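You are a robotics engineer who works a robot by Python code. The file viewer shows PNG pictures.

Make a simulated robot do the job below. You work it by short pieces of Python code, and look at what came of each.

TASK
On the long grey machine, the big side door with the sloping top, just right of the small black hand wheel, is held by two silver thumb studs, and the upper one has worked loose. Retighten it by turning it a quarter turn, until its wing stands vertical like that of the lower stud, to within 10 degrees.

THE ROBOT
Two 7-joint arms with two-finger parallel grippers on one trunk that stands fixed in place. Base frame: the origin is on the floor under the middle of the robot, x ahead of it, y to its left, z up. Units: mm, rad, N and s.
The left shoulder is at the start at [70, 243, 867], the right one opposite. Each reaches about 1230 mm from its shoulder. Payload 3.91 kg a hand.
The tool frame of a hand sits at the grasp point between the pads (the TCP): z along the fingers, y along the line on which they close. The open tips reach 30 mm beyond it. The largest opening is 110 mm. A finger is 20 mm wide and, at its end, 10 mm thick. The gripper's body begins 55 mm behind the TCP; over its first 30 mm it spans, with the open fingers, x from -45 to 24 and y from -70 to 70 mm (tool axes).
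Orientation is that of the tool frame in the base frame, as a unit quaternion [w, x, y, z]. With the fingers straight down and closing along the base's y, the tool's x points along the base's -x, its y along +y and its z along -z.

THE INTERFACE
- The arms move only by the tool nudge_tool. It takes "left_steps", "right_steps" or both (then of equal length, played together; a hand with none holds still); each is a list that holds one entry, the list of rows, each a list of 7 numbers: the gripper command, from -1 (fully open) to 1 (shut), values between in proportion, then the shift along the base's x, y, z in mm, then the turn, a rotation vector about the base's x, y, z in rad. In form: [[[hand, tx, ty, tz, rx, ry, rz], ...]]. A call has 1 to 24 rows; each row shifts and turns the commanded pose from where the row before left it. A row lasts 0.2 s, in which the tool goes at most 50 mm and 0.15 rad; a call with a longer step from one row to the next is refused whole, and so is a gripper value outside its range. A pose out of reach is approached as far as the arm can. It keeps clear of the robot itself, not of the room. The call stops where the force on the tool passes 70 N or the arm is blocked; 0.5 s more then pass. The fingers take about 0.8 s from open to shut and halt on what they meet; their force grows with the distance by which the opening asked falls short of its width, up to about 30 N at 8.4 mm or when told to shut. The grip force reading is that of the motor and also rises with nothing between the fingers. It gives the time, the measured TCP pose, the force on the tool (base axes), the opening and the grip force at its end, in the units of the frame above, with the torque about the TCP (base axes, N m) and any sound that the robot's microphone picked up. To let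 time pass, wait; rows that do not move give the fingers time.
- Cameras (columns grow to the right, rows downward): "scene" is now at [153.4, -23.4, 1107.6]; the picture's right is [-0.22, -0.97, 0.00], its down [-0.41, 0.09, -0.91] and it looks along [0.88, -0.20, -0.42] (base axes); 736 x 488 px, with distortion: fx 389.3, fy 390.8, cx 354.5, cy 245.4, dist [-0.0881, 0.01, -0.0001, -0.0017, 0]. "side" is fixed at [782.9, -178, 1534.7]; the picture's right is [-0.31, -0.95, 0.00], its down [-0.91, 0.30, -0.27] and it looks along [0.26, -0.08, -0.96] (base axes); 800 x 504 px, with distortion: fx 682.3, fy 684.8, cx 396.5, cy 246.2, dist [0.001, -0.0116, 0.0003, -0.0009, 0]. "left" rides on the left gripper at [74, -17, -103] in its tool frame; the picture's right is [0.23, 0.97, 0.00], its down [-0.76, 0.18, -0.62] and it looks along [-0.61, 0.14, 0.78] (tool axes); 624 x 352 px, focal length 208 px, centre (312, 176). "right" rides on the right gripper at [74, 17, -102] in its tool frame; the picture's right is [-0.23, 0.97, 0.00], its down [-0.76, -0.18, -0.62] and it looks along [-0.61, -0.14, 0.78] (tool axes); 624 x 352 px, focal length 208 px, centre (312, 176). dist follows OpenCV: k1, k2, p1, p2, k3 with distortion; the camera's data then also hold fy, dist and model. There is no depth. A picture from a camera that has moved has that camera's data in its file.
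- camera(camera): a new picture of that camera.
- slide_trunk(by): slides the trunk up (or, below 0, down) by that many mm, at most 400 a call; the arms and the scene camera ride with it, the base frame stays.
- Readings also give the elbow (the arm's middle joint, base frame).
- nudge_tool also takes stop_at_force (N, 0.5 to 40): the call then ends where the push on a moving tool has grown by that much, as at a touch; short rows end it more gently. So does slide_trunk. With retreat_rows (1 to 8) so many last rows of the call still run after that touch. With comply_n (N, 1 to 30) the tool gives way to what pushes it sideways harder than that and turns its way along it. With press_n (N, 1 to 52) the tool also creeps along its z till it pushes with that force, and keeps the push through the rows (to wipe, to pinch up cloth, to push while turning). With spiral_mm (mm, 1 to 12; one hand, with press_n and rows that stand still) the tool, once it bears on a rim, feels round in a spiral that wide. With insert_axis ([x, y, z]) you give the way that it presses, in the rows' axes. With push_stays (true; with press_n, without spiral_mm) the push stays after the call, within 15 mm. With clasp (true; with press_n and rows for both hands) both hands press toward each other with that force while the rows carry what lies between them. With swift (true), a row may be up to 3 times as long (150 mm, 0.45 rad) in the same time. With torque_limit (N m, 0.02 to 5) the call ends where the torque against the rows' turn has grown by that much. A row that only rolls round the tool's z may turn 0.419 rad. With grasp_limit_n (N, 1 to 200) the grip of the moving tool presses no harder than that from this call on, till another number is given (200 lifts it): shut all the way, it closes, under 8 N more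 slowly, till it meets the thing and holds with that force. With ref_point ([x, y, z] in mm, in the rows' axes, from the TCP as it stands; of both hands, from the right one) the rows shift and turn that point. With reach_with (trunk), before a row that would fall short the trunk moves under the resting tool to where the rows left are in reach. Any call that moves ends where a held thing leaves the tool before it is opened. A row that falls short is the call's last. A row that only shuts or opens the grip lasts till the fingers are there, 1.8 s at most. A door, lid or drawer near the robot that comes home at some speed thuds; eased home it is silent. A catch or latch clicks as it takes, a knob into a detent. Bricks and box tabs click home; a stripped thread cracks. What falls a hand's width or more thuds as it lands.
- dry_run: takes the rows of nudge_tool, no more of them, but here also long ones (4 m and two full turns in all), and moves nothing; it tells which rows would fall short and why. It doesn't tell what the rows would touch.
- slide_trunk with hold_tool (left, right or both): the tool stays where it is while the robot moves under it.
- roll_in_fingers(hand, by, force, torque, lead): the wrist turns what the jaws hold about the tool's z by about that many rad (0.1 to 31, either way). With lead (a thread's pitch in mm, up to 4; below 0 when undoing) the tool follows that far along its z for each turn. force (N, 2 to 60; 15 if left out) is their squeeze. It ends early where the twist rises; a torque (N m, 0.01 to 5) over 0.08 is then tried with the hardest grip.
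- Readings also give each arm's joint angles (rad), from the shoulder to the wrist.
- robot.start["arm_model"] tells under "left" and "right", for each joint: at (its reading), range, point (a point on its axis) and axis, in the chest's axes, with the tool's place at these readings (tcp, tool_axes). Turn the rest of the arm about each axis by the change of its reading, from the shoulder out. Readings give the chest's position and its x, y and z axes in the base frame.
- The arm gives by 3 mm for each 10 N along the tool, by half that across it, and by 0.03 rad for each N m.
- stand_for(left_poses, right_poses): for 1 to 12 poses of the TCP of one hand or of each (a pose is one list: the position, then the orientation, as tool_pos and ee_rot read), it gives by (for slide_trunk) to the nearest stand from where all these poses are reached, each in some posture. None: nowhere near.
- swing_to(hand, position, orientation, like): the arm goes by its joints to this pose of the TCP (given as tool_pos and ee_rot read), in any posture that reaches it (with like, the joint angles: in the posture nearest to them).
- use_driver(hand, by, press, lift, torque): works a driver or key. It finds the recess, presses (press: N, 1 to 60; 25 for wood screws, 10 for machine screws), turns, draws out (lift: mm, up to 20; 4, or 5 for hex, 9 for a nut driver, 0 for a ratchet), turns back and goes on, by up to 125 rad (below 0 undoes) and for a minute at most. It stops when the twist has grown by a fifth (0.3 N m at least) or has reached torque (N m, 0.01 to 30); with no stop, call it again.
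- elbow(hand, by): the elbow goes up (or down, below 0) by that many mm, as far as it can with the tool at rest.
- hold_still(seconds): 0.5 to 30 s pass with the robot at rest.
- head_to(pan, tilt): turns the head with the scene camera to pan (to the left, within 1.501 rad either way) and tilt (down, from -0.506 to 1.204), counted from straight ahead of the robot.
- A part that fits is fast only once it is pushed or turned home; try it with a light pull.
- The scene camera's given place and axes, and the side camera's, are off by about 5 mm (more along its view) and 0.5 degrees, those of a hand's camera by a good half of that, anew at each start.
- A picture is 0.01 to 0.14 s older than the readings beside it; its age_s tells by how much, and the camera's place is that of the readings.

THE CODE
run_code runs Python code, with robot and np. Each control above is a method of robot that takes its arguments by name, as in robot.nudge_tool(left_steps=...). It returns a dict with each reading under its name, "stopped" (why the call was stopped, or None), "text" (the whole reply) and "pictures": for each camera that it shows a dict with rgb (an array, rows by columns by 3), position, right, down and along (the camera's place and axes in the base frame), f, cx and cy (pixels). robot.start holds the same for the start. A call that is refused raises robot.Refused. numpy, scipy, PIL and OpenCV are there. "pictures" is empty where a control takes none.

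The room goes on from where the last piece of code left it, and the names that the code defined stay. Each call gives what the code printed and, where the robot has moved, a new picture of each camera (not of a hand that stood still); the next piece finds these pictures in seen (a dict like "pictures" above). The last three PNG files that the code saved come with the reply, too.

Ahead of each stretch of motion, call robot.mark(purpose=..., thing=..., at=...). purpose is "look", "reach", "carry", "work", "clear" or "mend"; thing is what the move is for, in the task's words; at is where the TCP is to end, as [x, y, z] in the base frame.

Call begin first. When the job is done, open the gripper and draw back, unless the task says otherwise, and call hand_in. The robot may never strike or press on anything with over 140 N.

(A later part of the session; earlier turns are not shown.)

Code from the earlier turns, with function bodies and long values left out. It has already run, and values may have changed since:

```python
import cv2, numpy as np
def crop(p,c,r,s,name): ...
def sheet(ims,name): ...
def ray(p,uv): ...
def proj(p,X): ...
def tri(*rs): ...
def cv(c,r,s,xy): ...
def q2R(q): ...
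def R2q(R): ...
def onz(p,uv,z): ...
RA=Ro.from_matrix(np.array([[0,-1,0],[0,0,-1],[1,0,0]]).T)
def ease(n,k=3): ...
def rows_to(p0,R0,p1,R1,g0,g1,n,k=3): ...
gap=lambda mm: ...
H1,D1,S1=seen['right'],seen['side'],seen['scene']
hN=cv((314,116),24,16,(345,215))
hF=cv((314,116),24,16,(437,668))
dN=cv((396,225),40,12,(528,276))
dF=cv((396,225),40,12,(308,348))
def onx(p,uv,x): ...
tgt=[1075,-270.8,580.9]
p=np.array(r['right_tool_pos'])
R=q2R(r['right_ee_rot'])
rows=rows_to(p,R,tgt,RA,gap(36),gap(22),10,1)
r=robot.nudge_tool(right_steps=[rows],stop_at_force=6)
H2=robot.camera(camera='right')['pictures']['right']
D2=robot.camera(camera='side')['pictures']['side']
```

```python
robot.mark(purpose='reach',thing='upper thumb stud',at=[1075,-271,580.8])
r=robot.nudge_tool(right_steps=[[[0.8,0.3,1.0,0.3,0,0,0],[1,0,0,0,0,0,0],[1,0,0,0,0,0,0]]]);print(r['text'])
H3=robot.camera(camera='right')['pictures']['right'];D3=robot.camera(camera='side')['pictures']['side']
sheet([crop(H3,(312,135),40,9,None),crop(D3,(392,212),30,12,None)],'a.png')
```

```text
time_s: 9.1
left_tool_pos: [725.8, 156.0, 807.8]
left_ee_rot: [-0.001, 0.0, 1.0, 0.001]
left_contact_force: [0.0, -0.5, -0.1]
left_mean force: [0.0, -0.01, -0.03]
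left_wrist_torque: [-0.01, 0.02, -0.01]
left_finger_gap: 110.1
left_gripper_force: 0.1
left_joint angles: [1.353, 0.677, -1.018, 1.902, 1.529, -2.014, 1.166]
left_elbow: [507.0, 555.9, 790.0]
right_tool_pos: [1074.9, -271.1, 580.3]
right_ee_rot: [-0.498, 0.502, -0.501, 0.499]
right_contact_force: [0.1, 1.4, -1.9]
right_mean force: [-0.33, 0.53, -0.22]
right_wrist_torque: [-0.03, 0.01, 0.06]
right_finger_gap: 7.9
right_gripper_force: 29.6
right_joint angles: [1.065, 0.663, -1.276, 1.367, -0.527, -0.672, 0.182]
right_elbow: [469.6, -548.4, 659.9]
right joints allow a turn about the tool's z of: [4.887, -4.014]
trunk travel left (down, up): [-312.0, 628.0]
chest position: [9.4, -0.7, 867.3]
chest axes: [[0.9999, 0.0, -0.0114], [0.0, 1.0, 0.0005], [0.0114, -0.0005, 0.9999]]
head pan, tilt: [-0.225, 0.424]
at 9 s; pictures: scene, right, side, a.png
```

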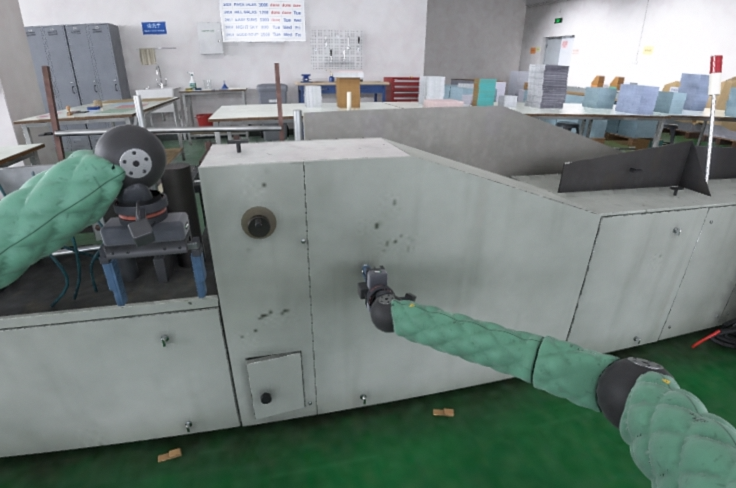

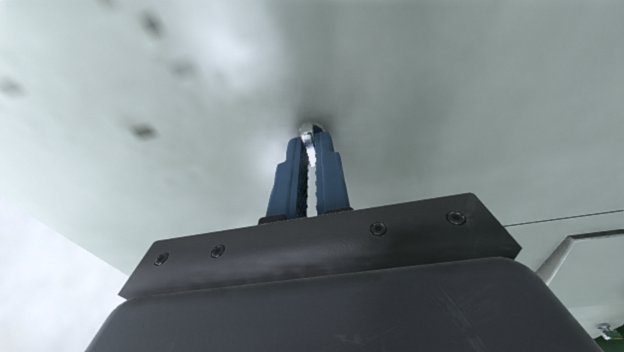

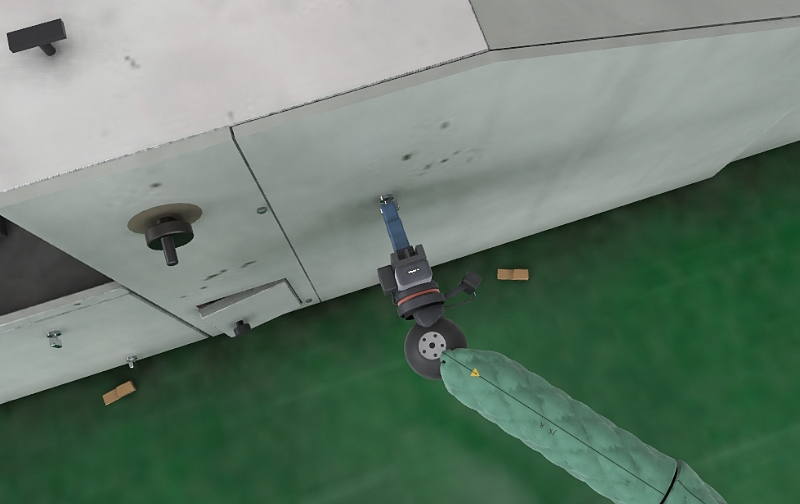

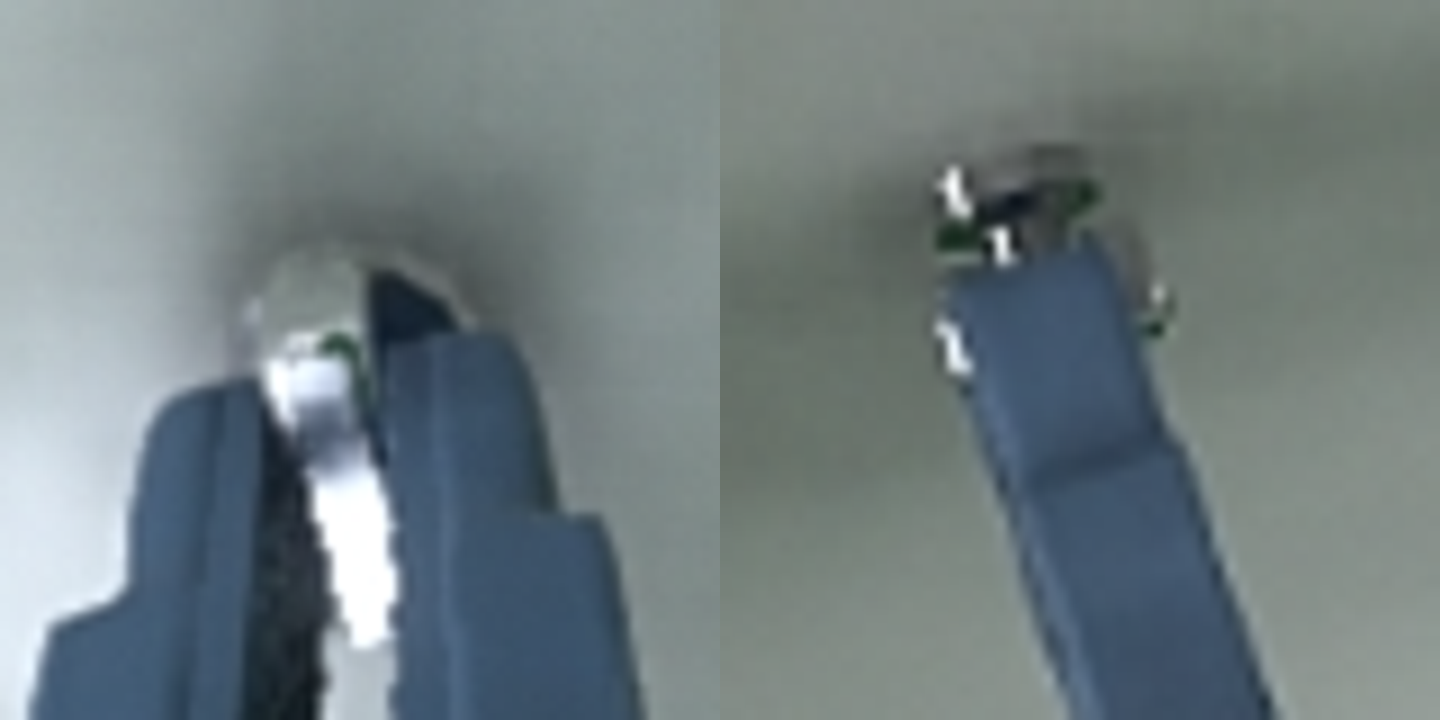

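```python
robot.mark(purpose='work',thing='upper thumb stud',at=[1075,-271,580.5])
rows=[[1,0,0,0,float(np.pi/2*w),0,0] for w in ease(16,2)]
r=robot.nudge_tool(right_steps=[rows],torque_limit=0.6);print(r['text'])
R=q2R(r['right_ee_rot']);print(np.degrees((R*RA.inv()).as_rotvec()))
H4=robot.camera(camera='right')['pictures']['right'];D4=robot.camera(camera='side')['pictures']['side']
sheet([crop(H4,(312,135),40,9,None),crop(D4,(392,212),30,12,None)],'a.png')
```

```text
time_s: 10.1
left_tool_pos: [725.5, 156.2, 807.9]
left_ee_rot: [-0.001, 0.0, 1.0, 0.001]
left_contact_force: [-0.7, 0.1, -0.7]
left_wrist_torque: [0.03, 0.03, 0.04]
left_finger_gap: 110.1
left_gripper_force: 0.2
left_joint angles: [1.353, 0.677, -1.018, 1.902, 1.527, -2.014, 1.166]
left_elbow: [507.0, 555.9, 790.0]
right_tool_pos: [1074.6, -271.2, 580.5]
right_ee_rot: [0.499, -0.501, 0.504, -0.495]
right_contact_force: [0.2, -0.3, -0.4]
right_wrist_torque: [-0.56, -0.02, -0.12]
right_finger_gap: 8.0
right_gripper_force: 30.0
right_joint angles: [1.061, 0.663, -1.267, 1.367, -0.517, -0.668, 0.176]
right_elbow: [465.8, -549.0, 658.3]
right joints allow a turn about the tool's z of: [4.712, -4.014]
trunk travel left (down, up): [-312.0, 628.0]
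chest position: [9.0, -0.6, 867.4]
chest axes: [[0.9999, 0.0, -0.011], [0.0, 1.0, 0.0003], [0.011, -0.0003, 0.9999]]
head pan, tilt: [-0.225, 0.424]
stopped in row 3 (right hand): the torque grew by the amount asked; the commanded pose is now the measured one
[0.40126537 0.63055986 0.05732362]
at 10 s; pictures: scene, side, a.png
```

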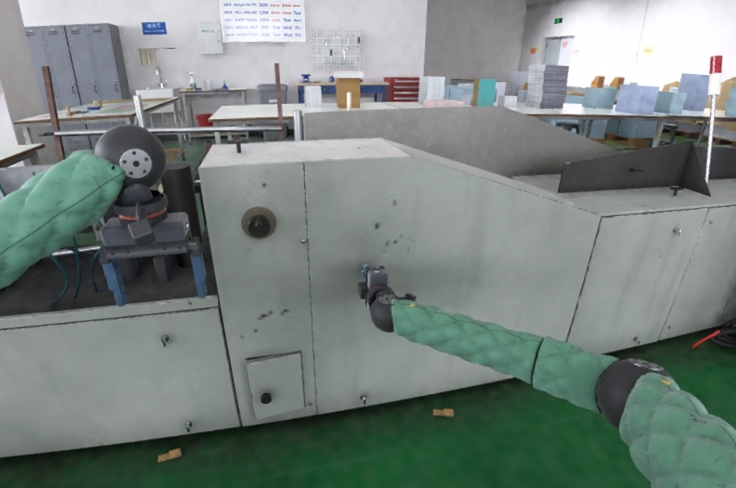

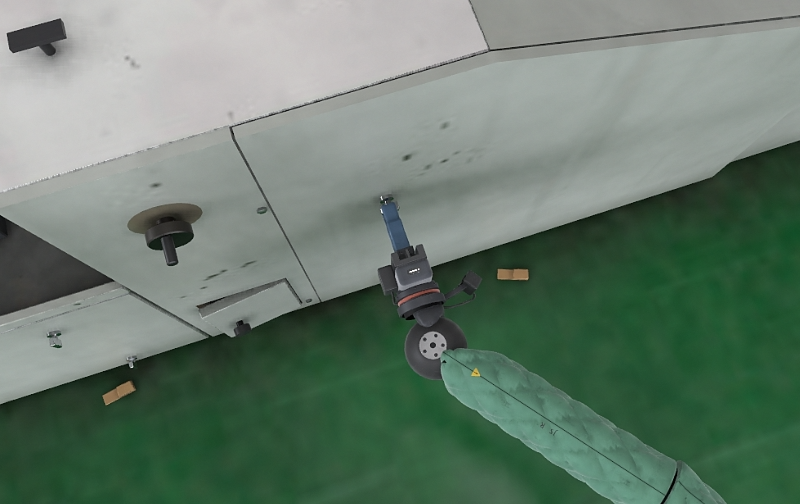

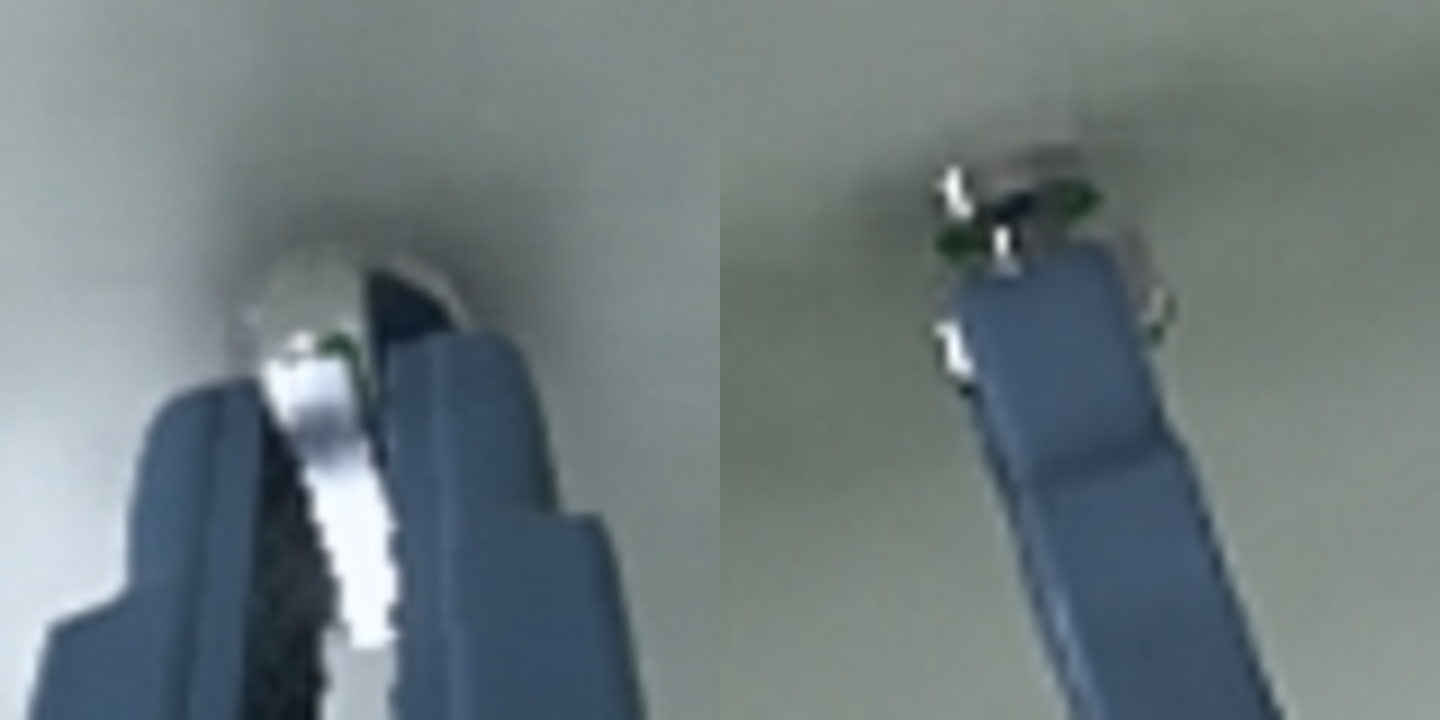

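```python
robot.mark(purpose='work',thing='upper thumb stud',at=[1075,-271,580.5])
rows=[[1,0,0,0,-a,0,0] for a in (0.02,0.03,0.05,0.06,0.06)]
r=robot.nudge_tool(right_steps=[rows],torque_limit=1.0);print(r['text'])
R=q2R(r['right_ee_rot']);print(np.degrees((R*RA.inv()).as_rotvec()))
H4=robot.camera(camera='right')['pictures']['right'];D4=robot.camera(camera='side')['pictures']['side']
sheet([crop(H4,(312,135),40,9,None),crop(D4,(392,212),30,12,None)],'a.png')
```

```text
time_s: 11.4
left_tool_pos: [725.7, 156.0, 807.7]
left_ee_rot: [-0.001, 0.0, 1.0, 0.001]
left_contact_force: [0.5, -0.5, -0.5]
left_wrist_torque: [0.0, 0.02, 0.0]
left_finger_gap: 110.1
left_gripper_force: 0.1
left_joint angles: [1.353, 0.677, -1.018, 1.902, 1.527, -2.014, 1.164]
left_elbow: [507.0, 555.9, 790.0]
right_tool_pos: [1075.0, -271.1, 579.9]
right_ee_rot: [-0.448, 0.547, -0.452, 0.544]
right_contact_force: [0.9, -3.8, -0.2]
right_wrist_torque: [0.06, -0.01, -0.09]
right_finger_gap: 7.9
right_gripper_force: 30.7
right_joint angles: [1.096, 0.668, -1.328, 1.363, -0.525, -0.688, 0.03]
right_elbow: [471.8, -549.3, 670.9]
right joints allow a turn about the tool's z of: [5.061, -3.84]
trunk travel left (down, up): [-312.0, 628.0]
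chest position: [9.6, 0.2, 865.7]
chest axes: [[0.9999, -0.0002, -0.0107], [0.0002, 1.0, 0.0005], [0.0107, -0.0005, 0.9999]]
head pan, tilt: [-0.225, 0.424]
[-10.95937915   0.40165264  -0.05737895]
at 11 s; pictures: scene, right, side, a.png
```

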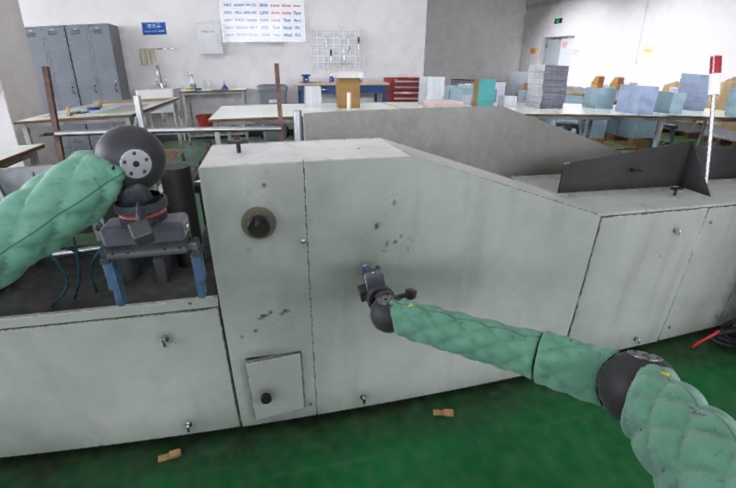

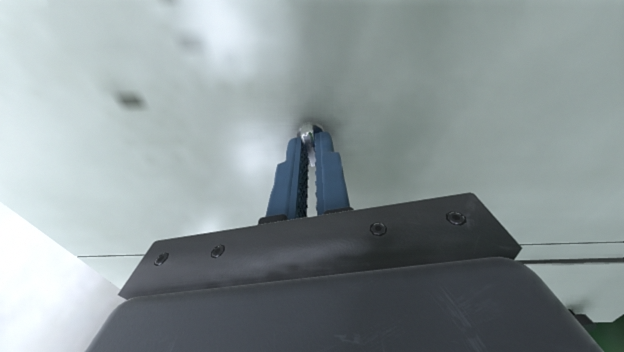

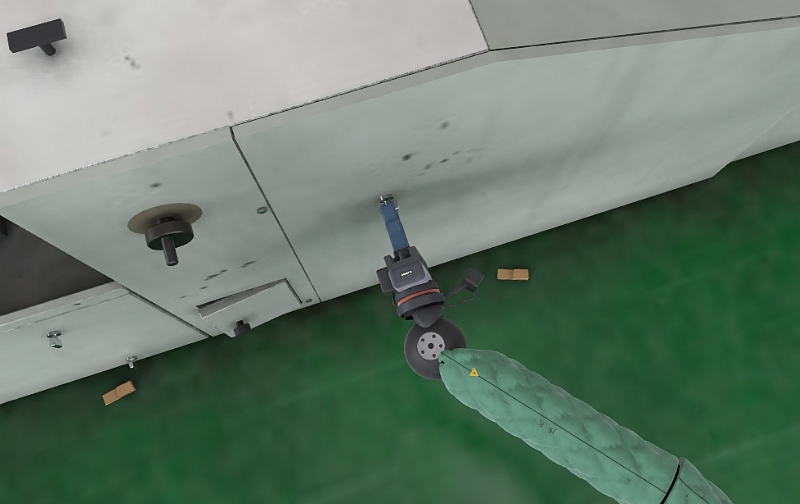

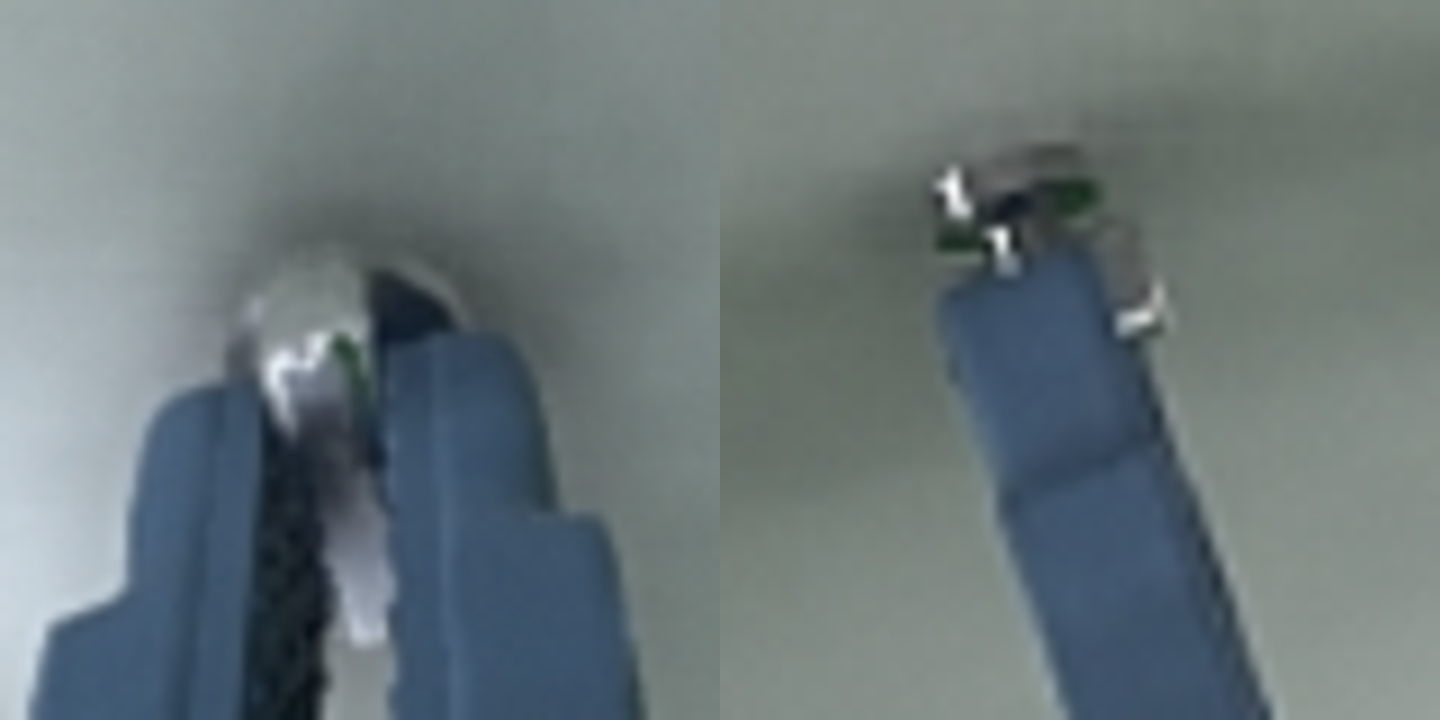

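```python
rem=-np.pi/2-(R*RA.inv()).as_rotvec()[0]
rows=[[1,0,0,0,float(rem*w),0,0] for w in ease(15,2)]
print(robot.dry_run(right_steps=[rows])['text'])
robot.mark(purpose='work',thing='upper thumb stud',at=[1075,-271,580.5])
r=robot.nudge_tool(right_steps=[rows],torque_limit=0.5);print(r['text'])
R=q2R(r['right_ee_rot']);print(np.degrees((R*RA.inv()).as_rotvec()))
H4=robot.camera(camera='right')['pictures']['right'];D4=robot.camera(camera='side')['pictures']['side']
sheet([crop(H4,(312,135),40,9,None),crop(D4,(392,212),30,12,None)],'a.png')
```

```text
every row is in reach
time_s: 14.7
left_tool_pos: [725.8, 155.7, 807.7]
left_ee_rot: [-0.001, 0.0, 1.0, 0.001]
left_contact_force: [1.2, -0.2, 0.6]
left_wrist_torque: [-0.01, -0.02, -0.05]
left_finger_gap: 110.1
left_gripper_force: 0.0
left_joint angles: [1.353, 0.677, -1.016, 1.904, 1.529, -2.016, 1.166]
left_elbow: [507.0, 555.9, 790.0]
right_tool_pos: [1073.2, -271.5, 578.4]
right_ee_rot: [0.002, 0.711, -0.003, 0.704]
right_contact_force: [0.7, -2.5, -5.0]
right_wrist_torque: [0.03, 0.08, 0.07]
right_finger_gap: 7.9
right_gripper_force: 30.2
right_joint angles: [1.4, 0.67, -1.831, 1.37, -0.463, -0.813, -1.025]
right_elbow: [507.3, -550.1, 782.0]
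right joints allow a turn about the tool's z of: [6.283, -2.443]
trunk travel left (down, up): [-312.0, 628.0]
chest position: [10.5, -0.3, 866.7]
chest axes: [[0.9999, -0.0002, -0.0122], [0.0002, 1.0, 0.0009], [0.0122, -0.0009, 0.9999]]
head pan, tilt: [-0.225, 0.424]
heard: click
[-89.91780918   0.76309315   0.12718219]
at 15 s; pictures: scene, right, side, a.png
```

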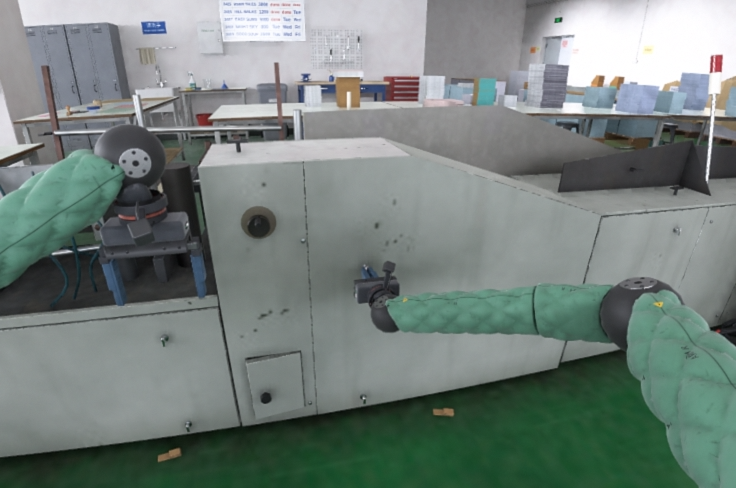

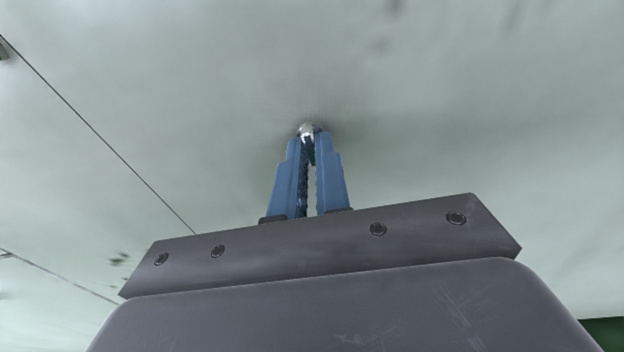

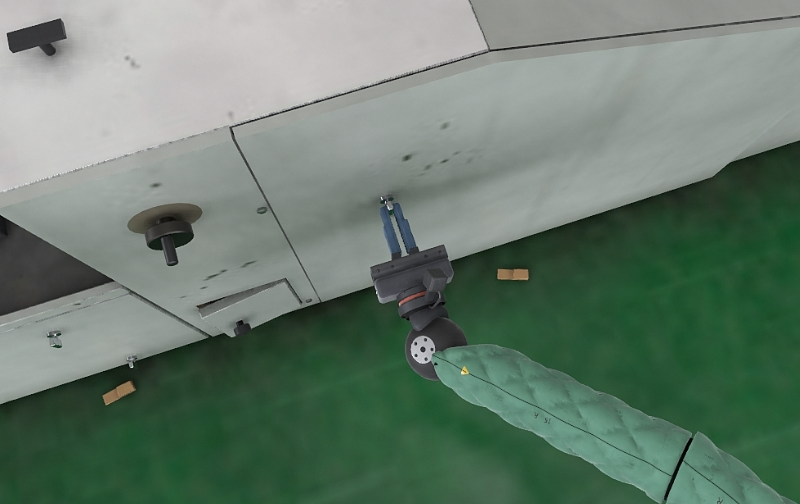

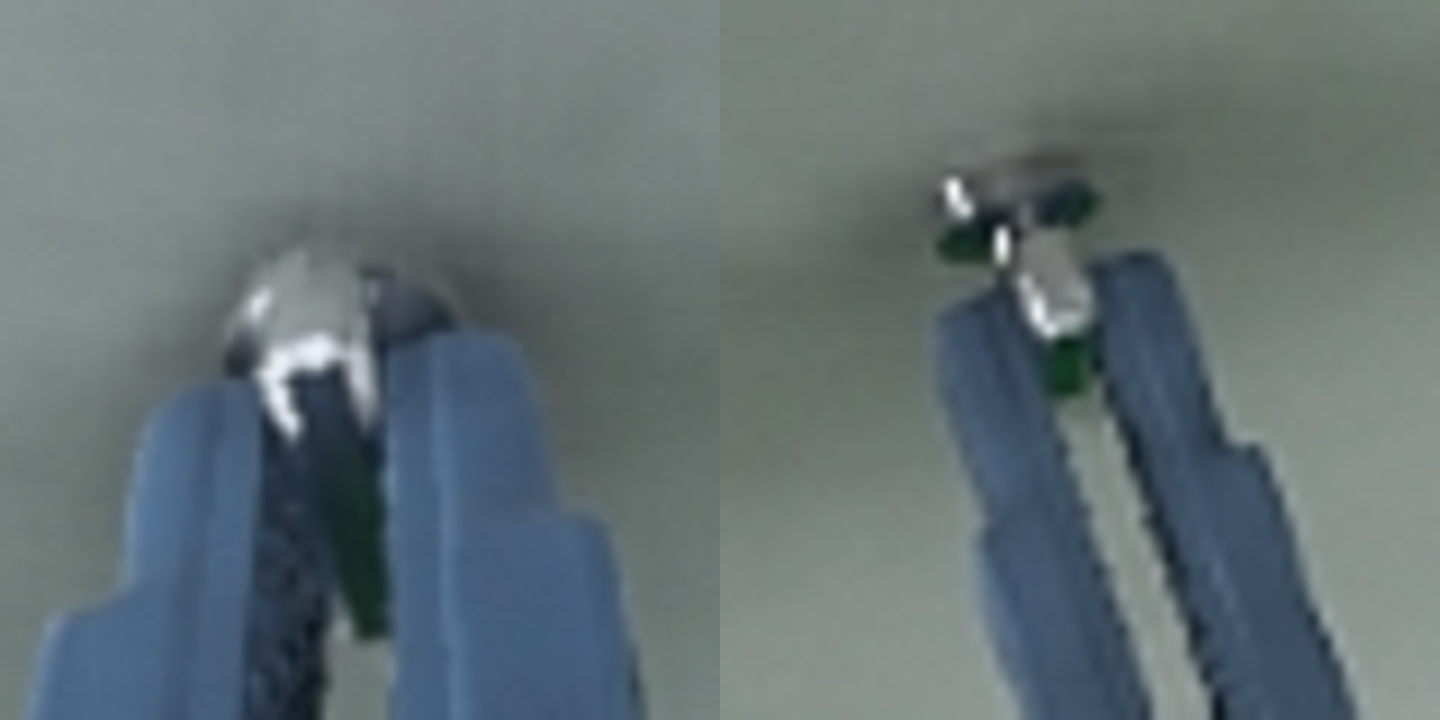

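```python
robot.mark(purpose='clear',thing='upper thumb stud',at=[935,-271,580])
rows=[[gap(24),0,0,0,0,0,0],[gap(40),0,0,0,0,0,0]]
p=np.array(r['right_tool_pos'])
rows+=rows_to(p,R,p+[-140,0,0],R,gap(40),-1,9,3)
r=robot.nudge_tool(right_steps=[rows]);print(r['text'])
H5=robot.camera(camera='right')['pictures']['right'];D5=robot.camera(camera='side')['pictures']['side'];S5=robot.camera(camera='scene')['pictures']['scene']
c=tuple(int(round(x)) for x in proj(H5,np.array([1093,-271,580.5]))[0]);print(c)
sheet([crop(H5,c,20,14,None),crop(D5,(388,204),20,14,None),crop(S5,(365,268),20,14,None)],'a.png')
for z in (594.5,566.5):
    X=np.array([1093,-271,z]);print((proj(H5,X)+.5-np.array(c)+20)*14,(proj(D5,X)+.5-[368,184])*14+[560,0],(proj(S5,X)+.5-[345,248])*14+[1120,0])
```

```text
time_s: 19.1
left_tool_pos: [725.7, 155.8, 807.8]
left_ee_rot: [-0.001, 0.0, 1.0, 0.001]
left_contact_force: [-0.7, -0.7, -0.4]
left_wrist_torque: [-0.01, -0.02, 0.0]
left_finger_gap: 110.1
left_gripper_force: 0.1
left_joint angles: [1.353, 0.677, -1.018, 1.901, 1.527, -2.014, 1.164]
left_elbow: [507.0, 555.9, 790.0]
right_tool_pos: [935.3, -269.0, 578.3]
right_ee_rot: [0.003, 0.708, -0.003, 0.706]
right_contact_force: [0.3, 0.5, 0.5]
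right_wrist_torque: [0.01, -0.05, -0.01]
right_finger_gap: 110.3
right_gripper_force: 0.0
right_joint angles: [1.386, 0.843, -1.859, 1.747, -0.475, -1.025, -1.103]
right_elbow: [450.5, -622.2, 786.3]
right joints allow a turn about the tool's z of: [6.283, -2.269]
trunk travel left (down, up): [-312.0, 628.0]
chest position: [8.7, -0.7, 867.0]
chest axes: [[0.9999, 0.0, -0.0101], [0.0, 1.0, 0.0007], [0.0101, -0.0007, 0.9999]]
head pan, tilt: [-0.225, 0.424]
(313, 89)
[[255.94461031 112.92077123]] [[884.23655613 327.94275317]] [[1418.93284806  265.15911475]]
[[328.49212562 444.81303912]] [[886.40493313 413.76527108]] [[1416.95919758  387.31299387]]
at 19 s; pictures: scene, right, side, a.png
```

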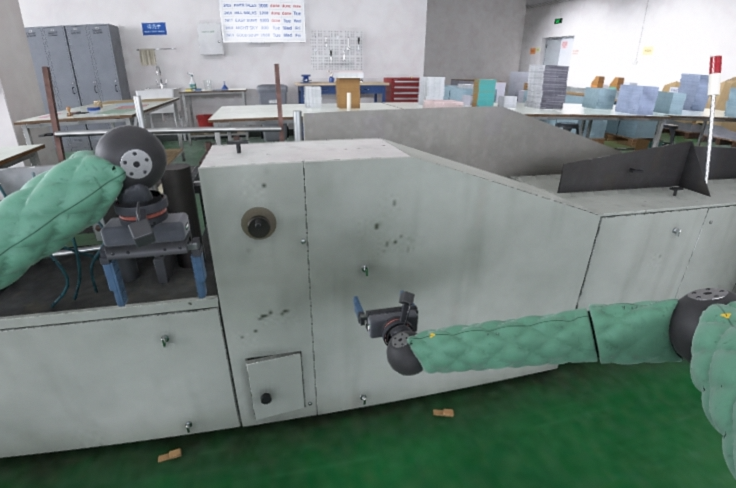

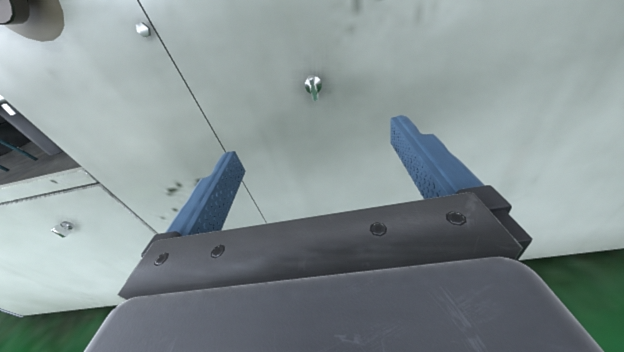

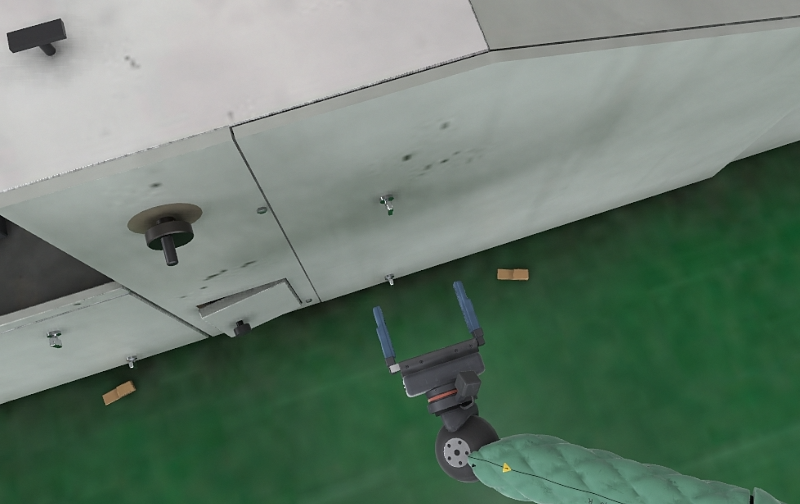

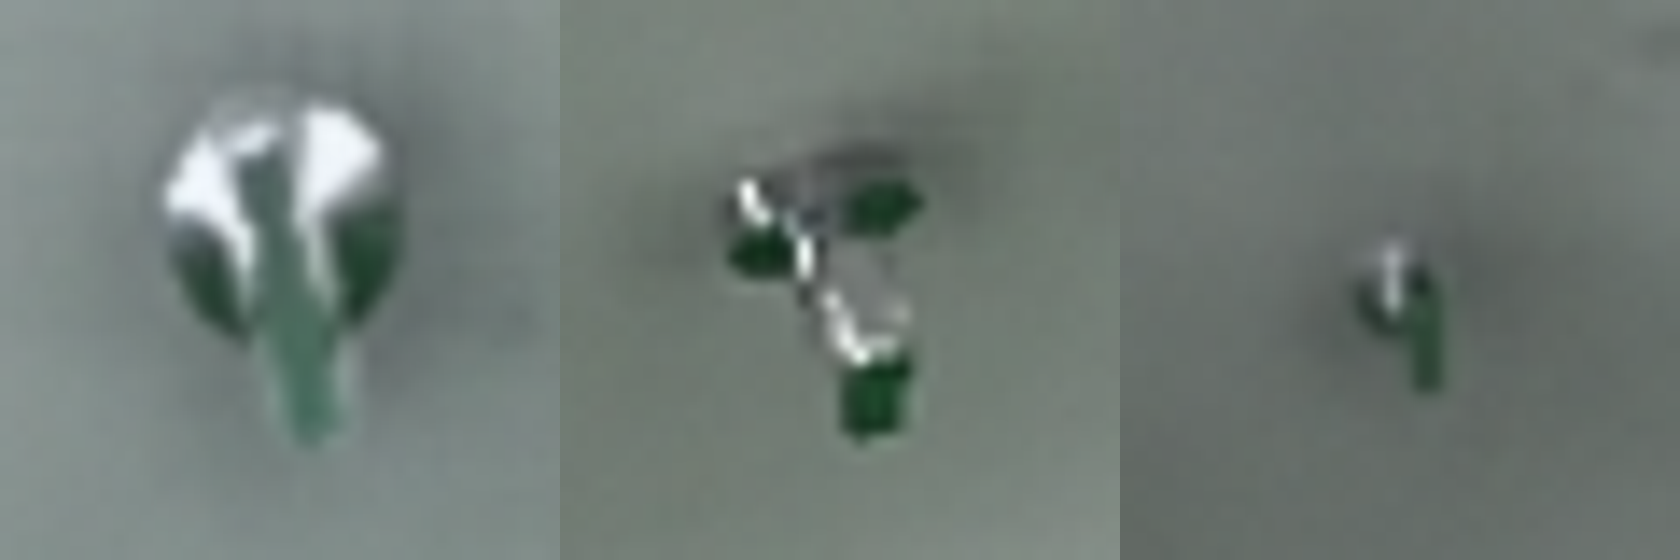

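Request:
hand_in()

```text
Handed in.
```

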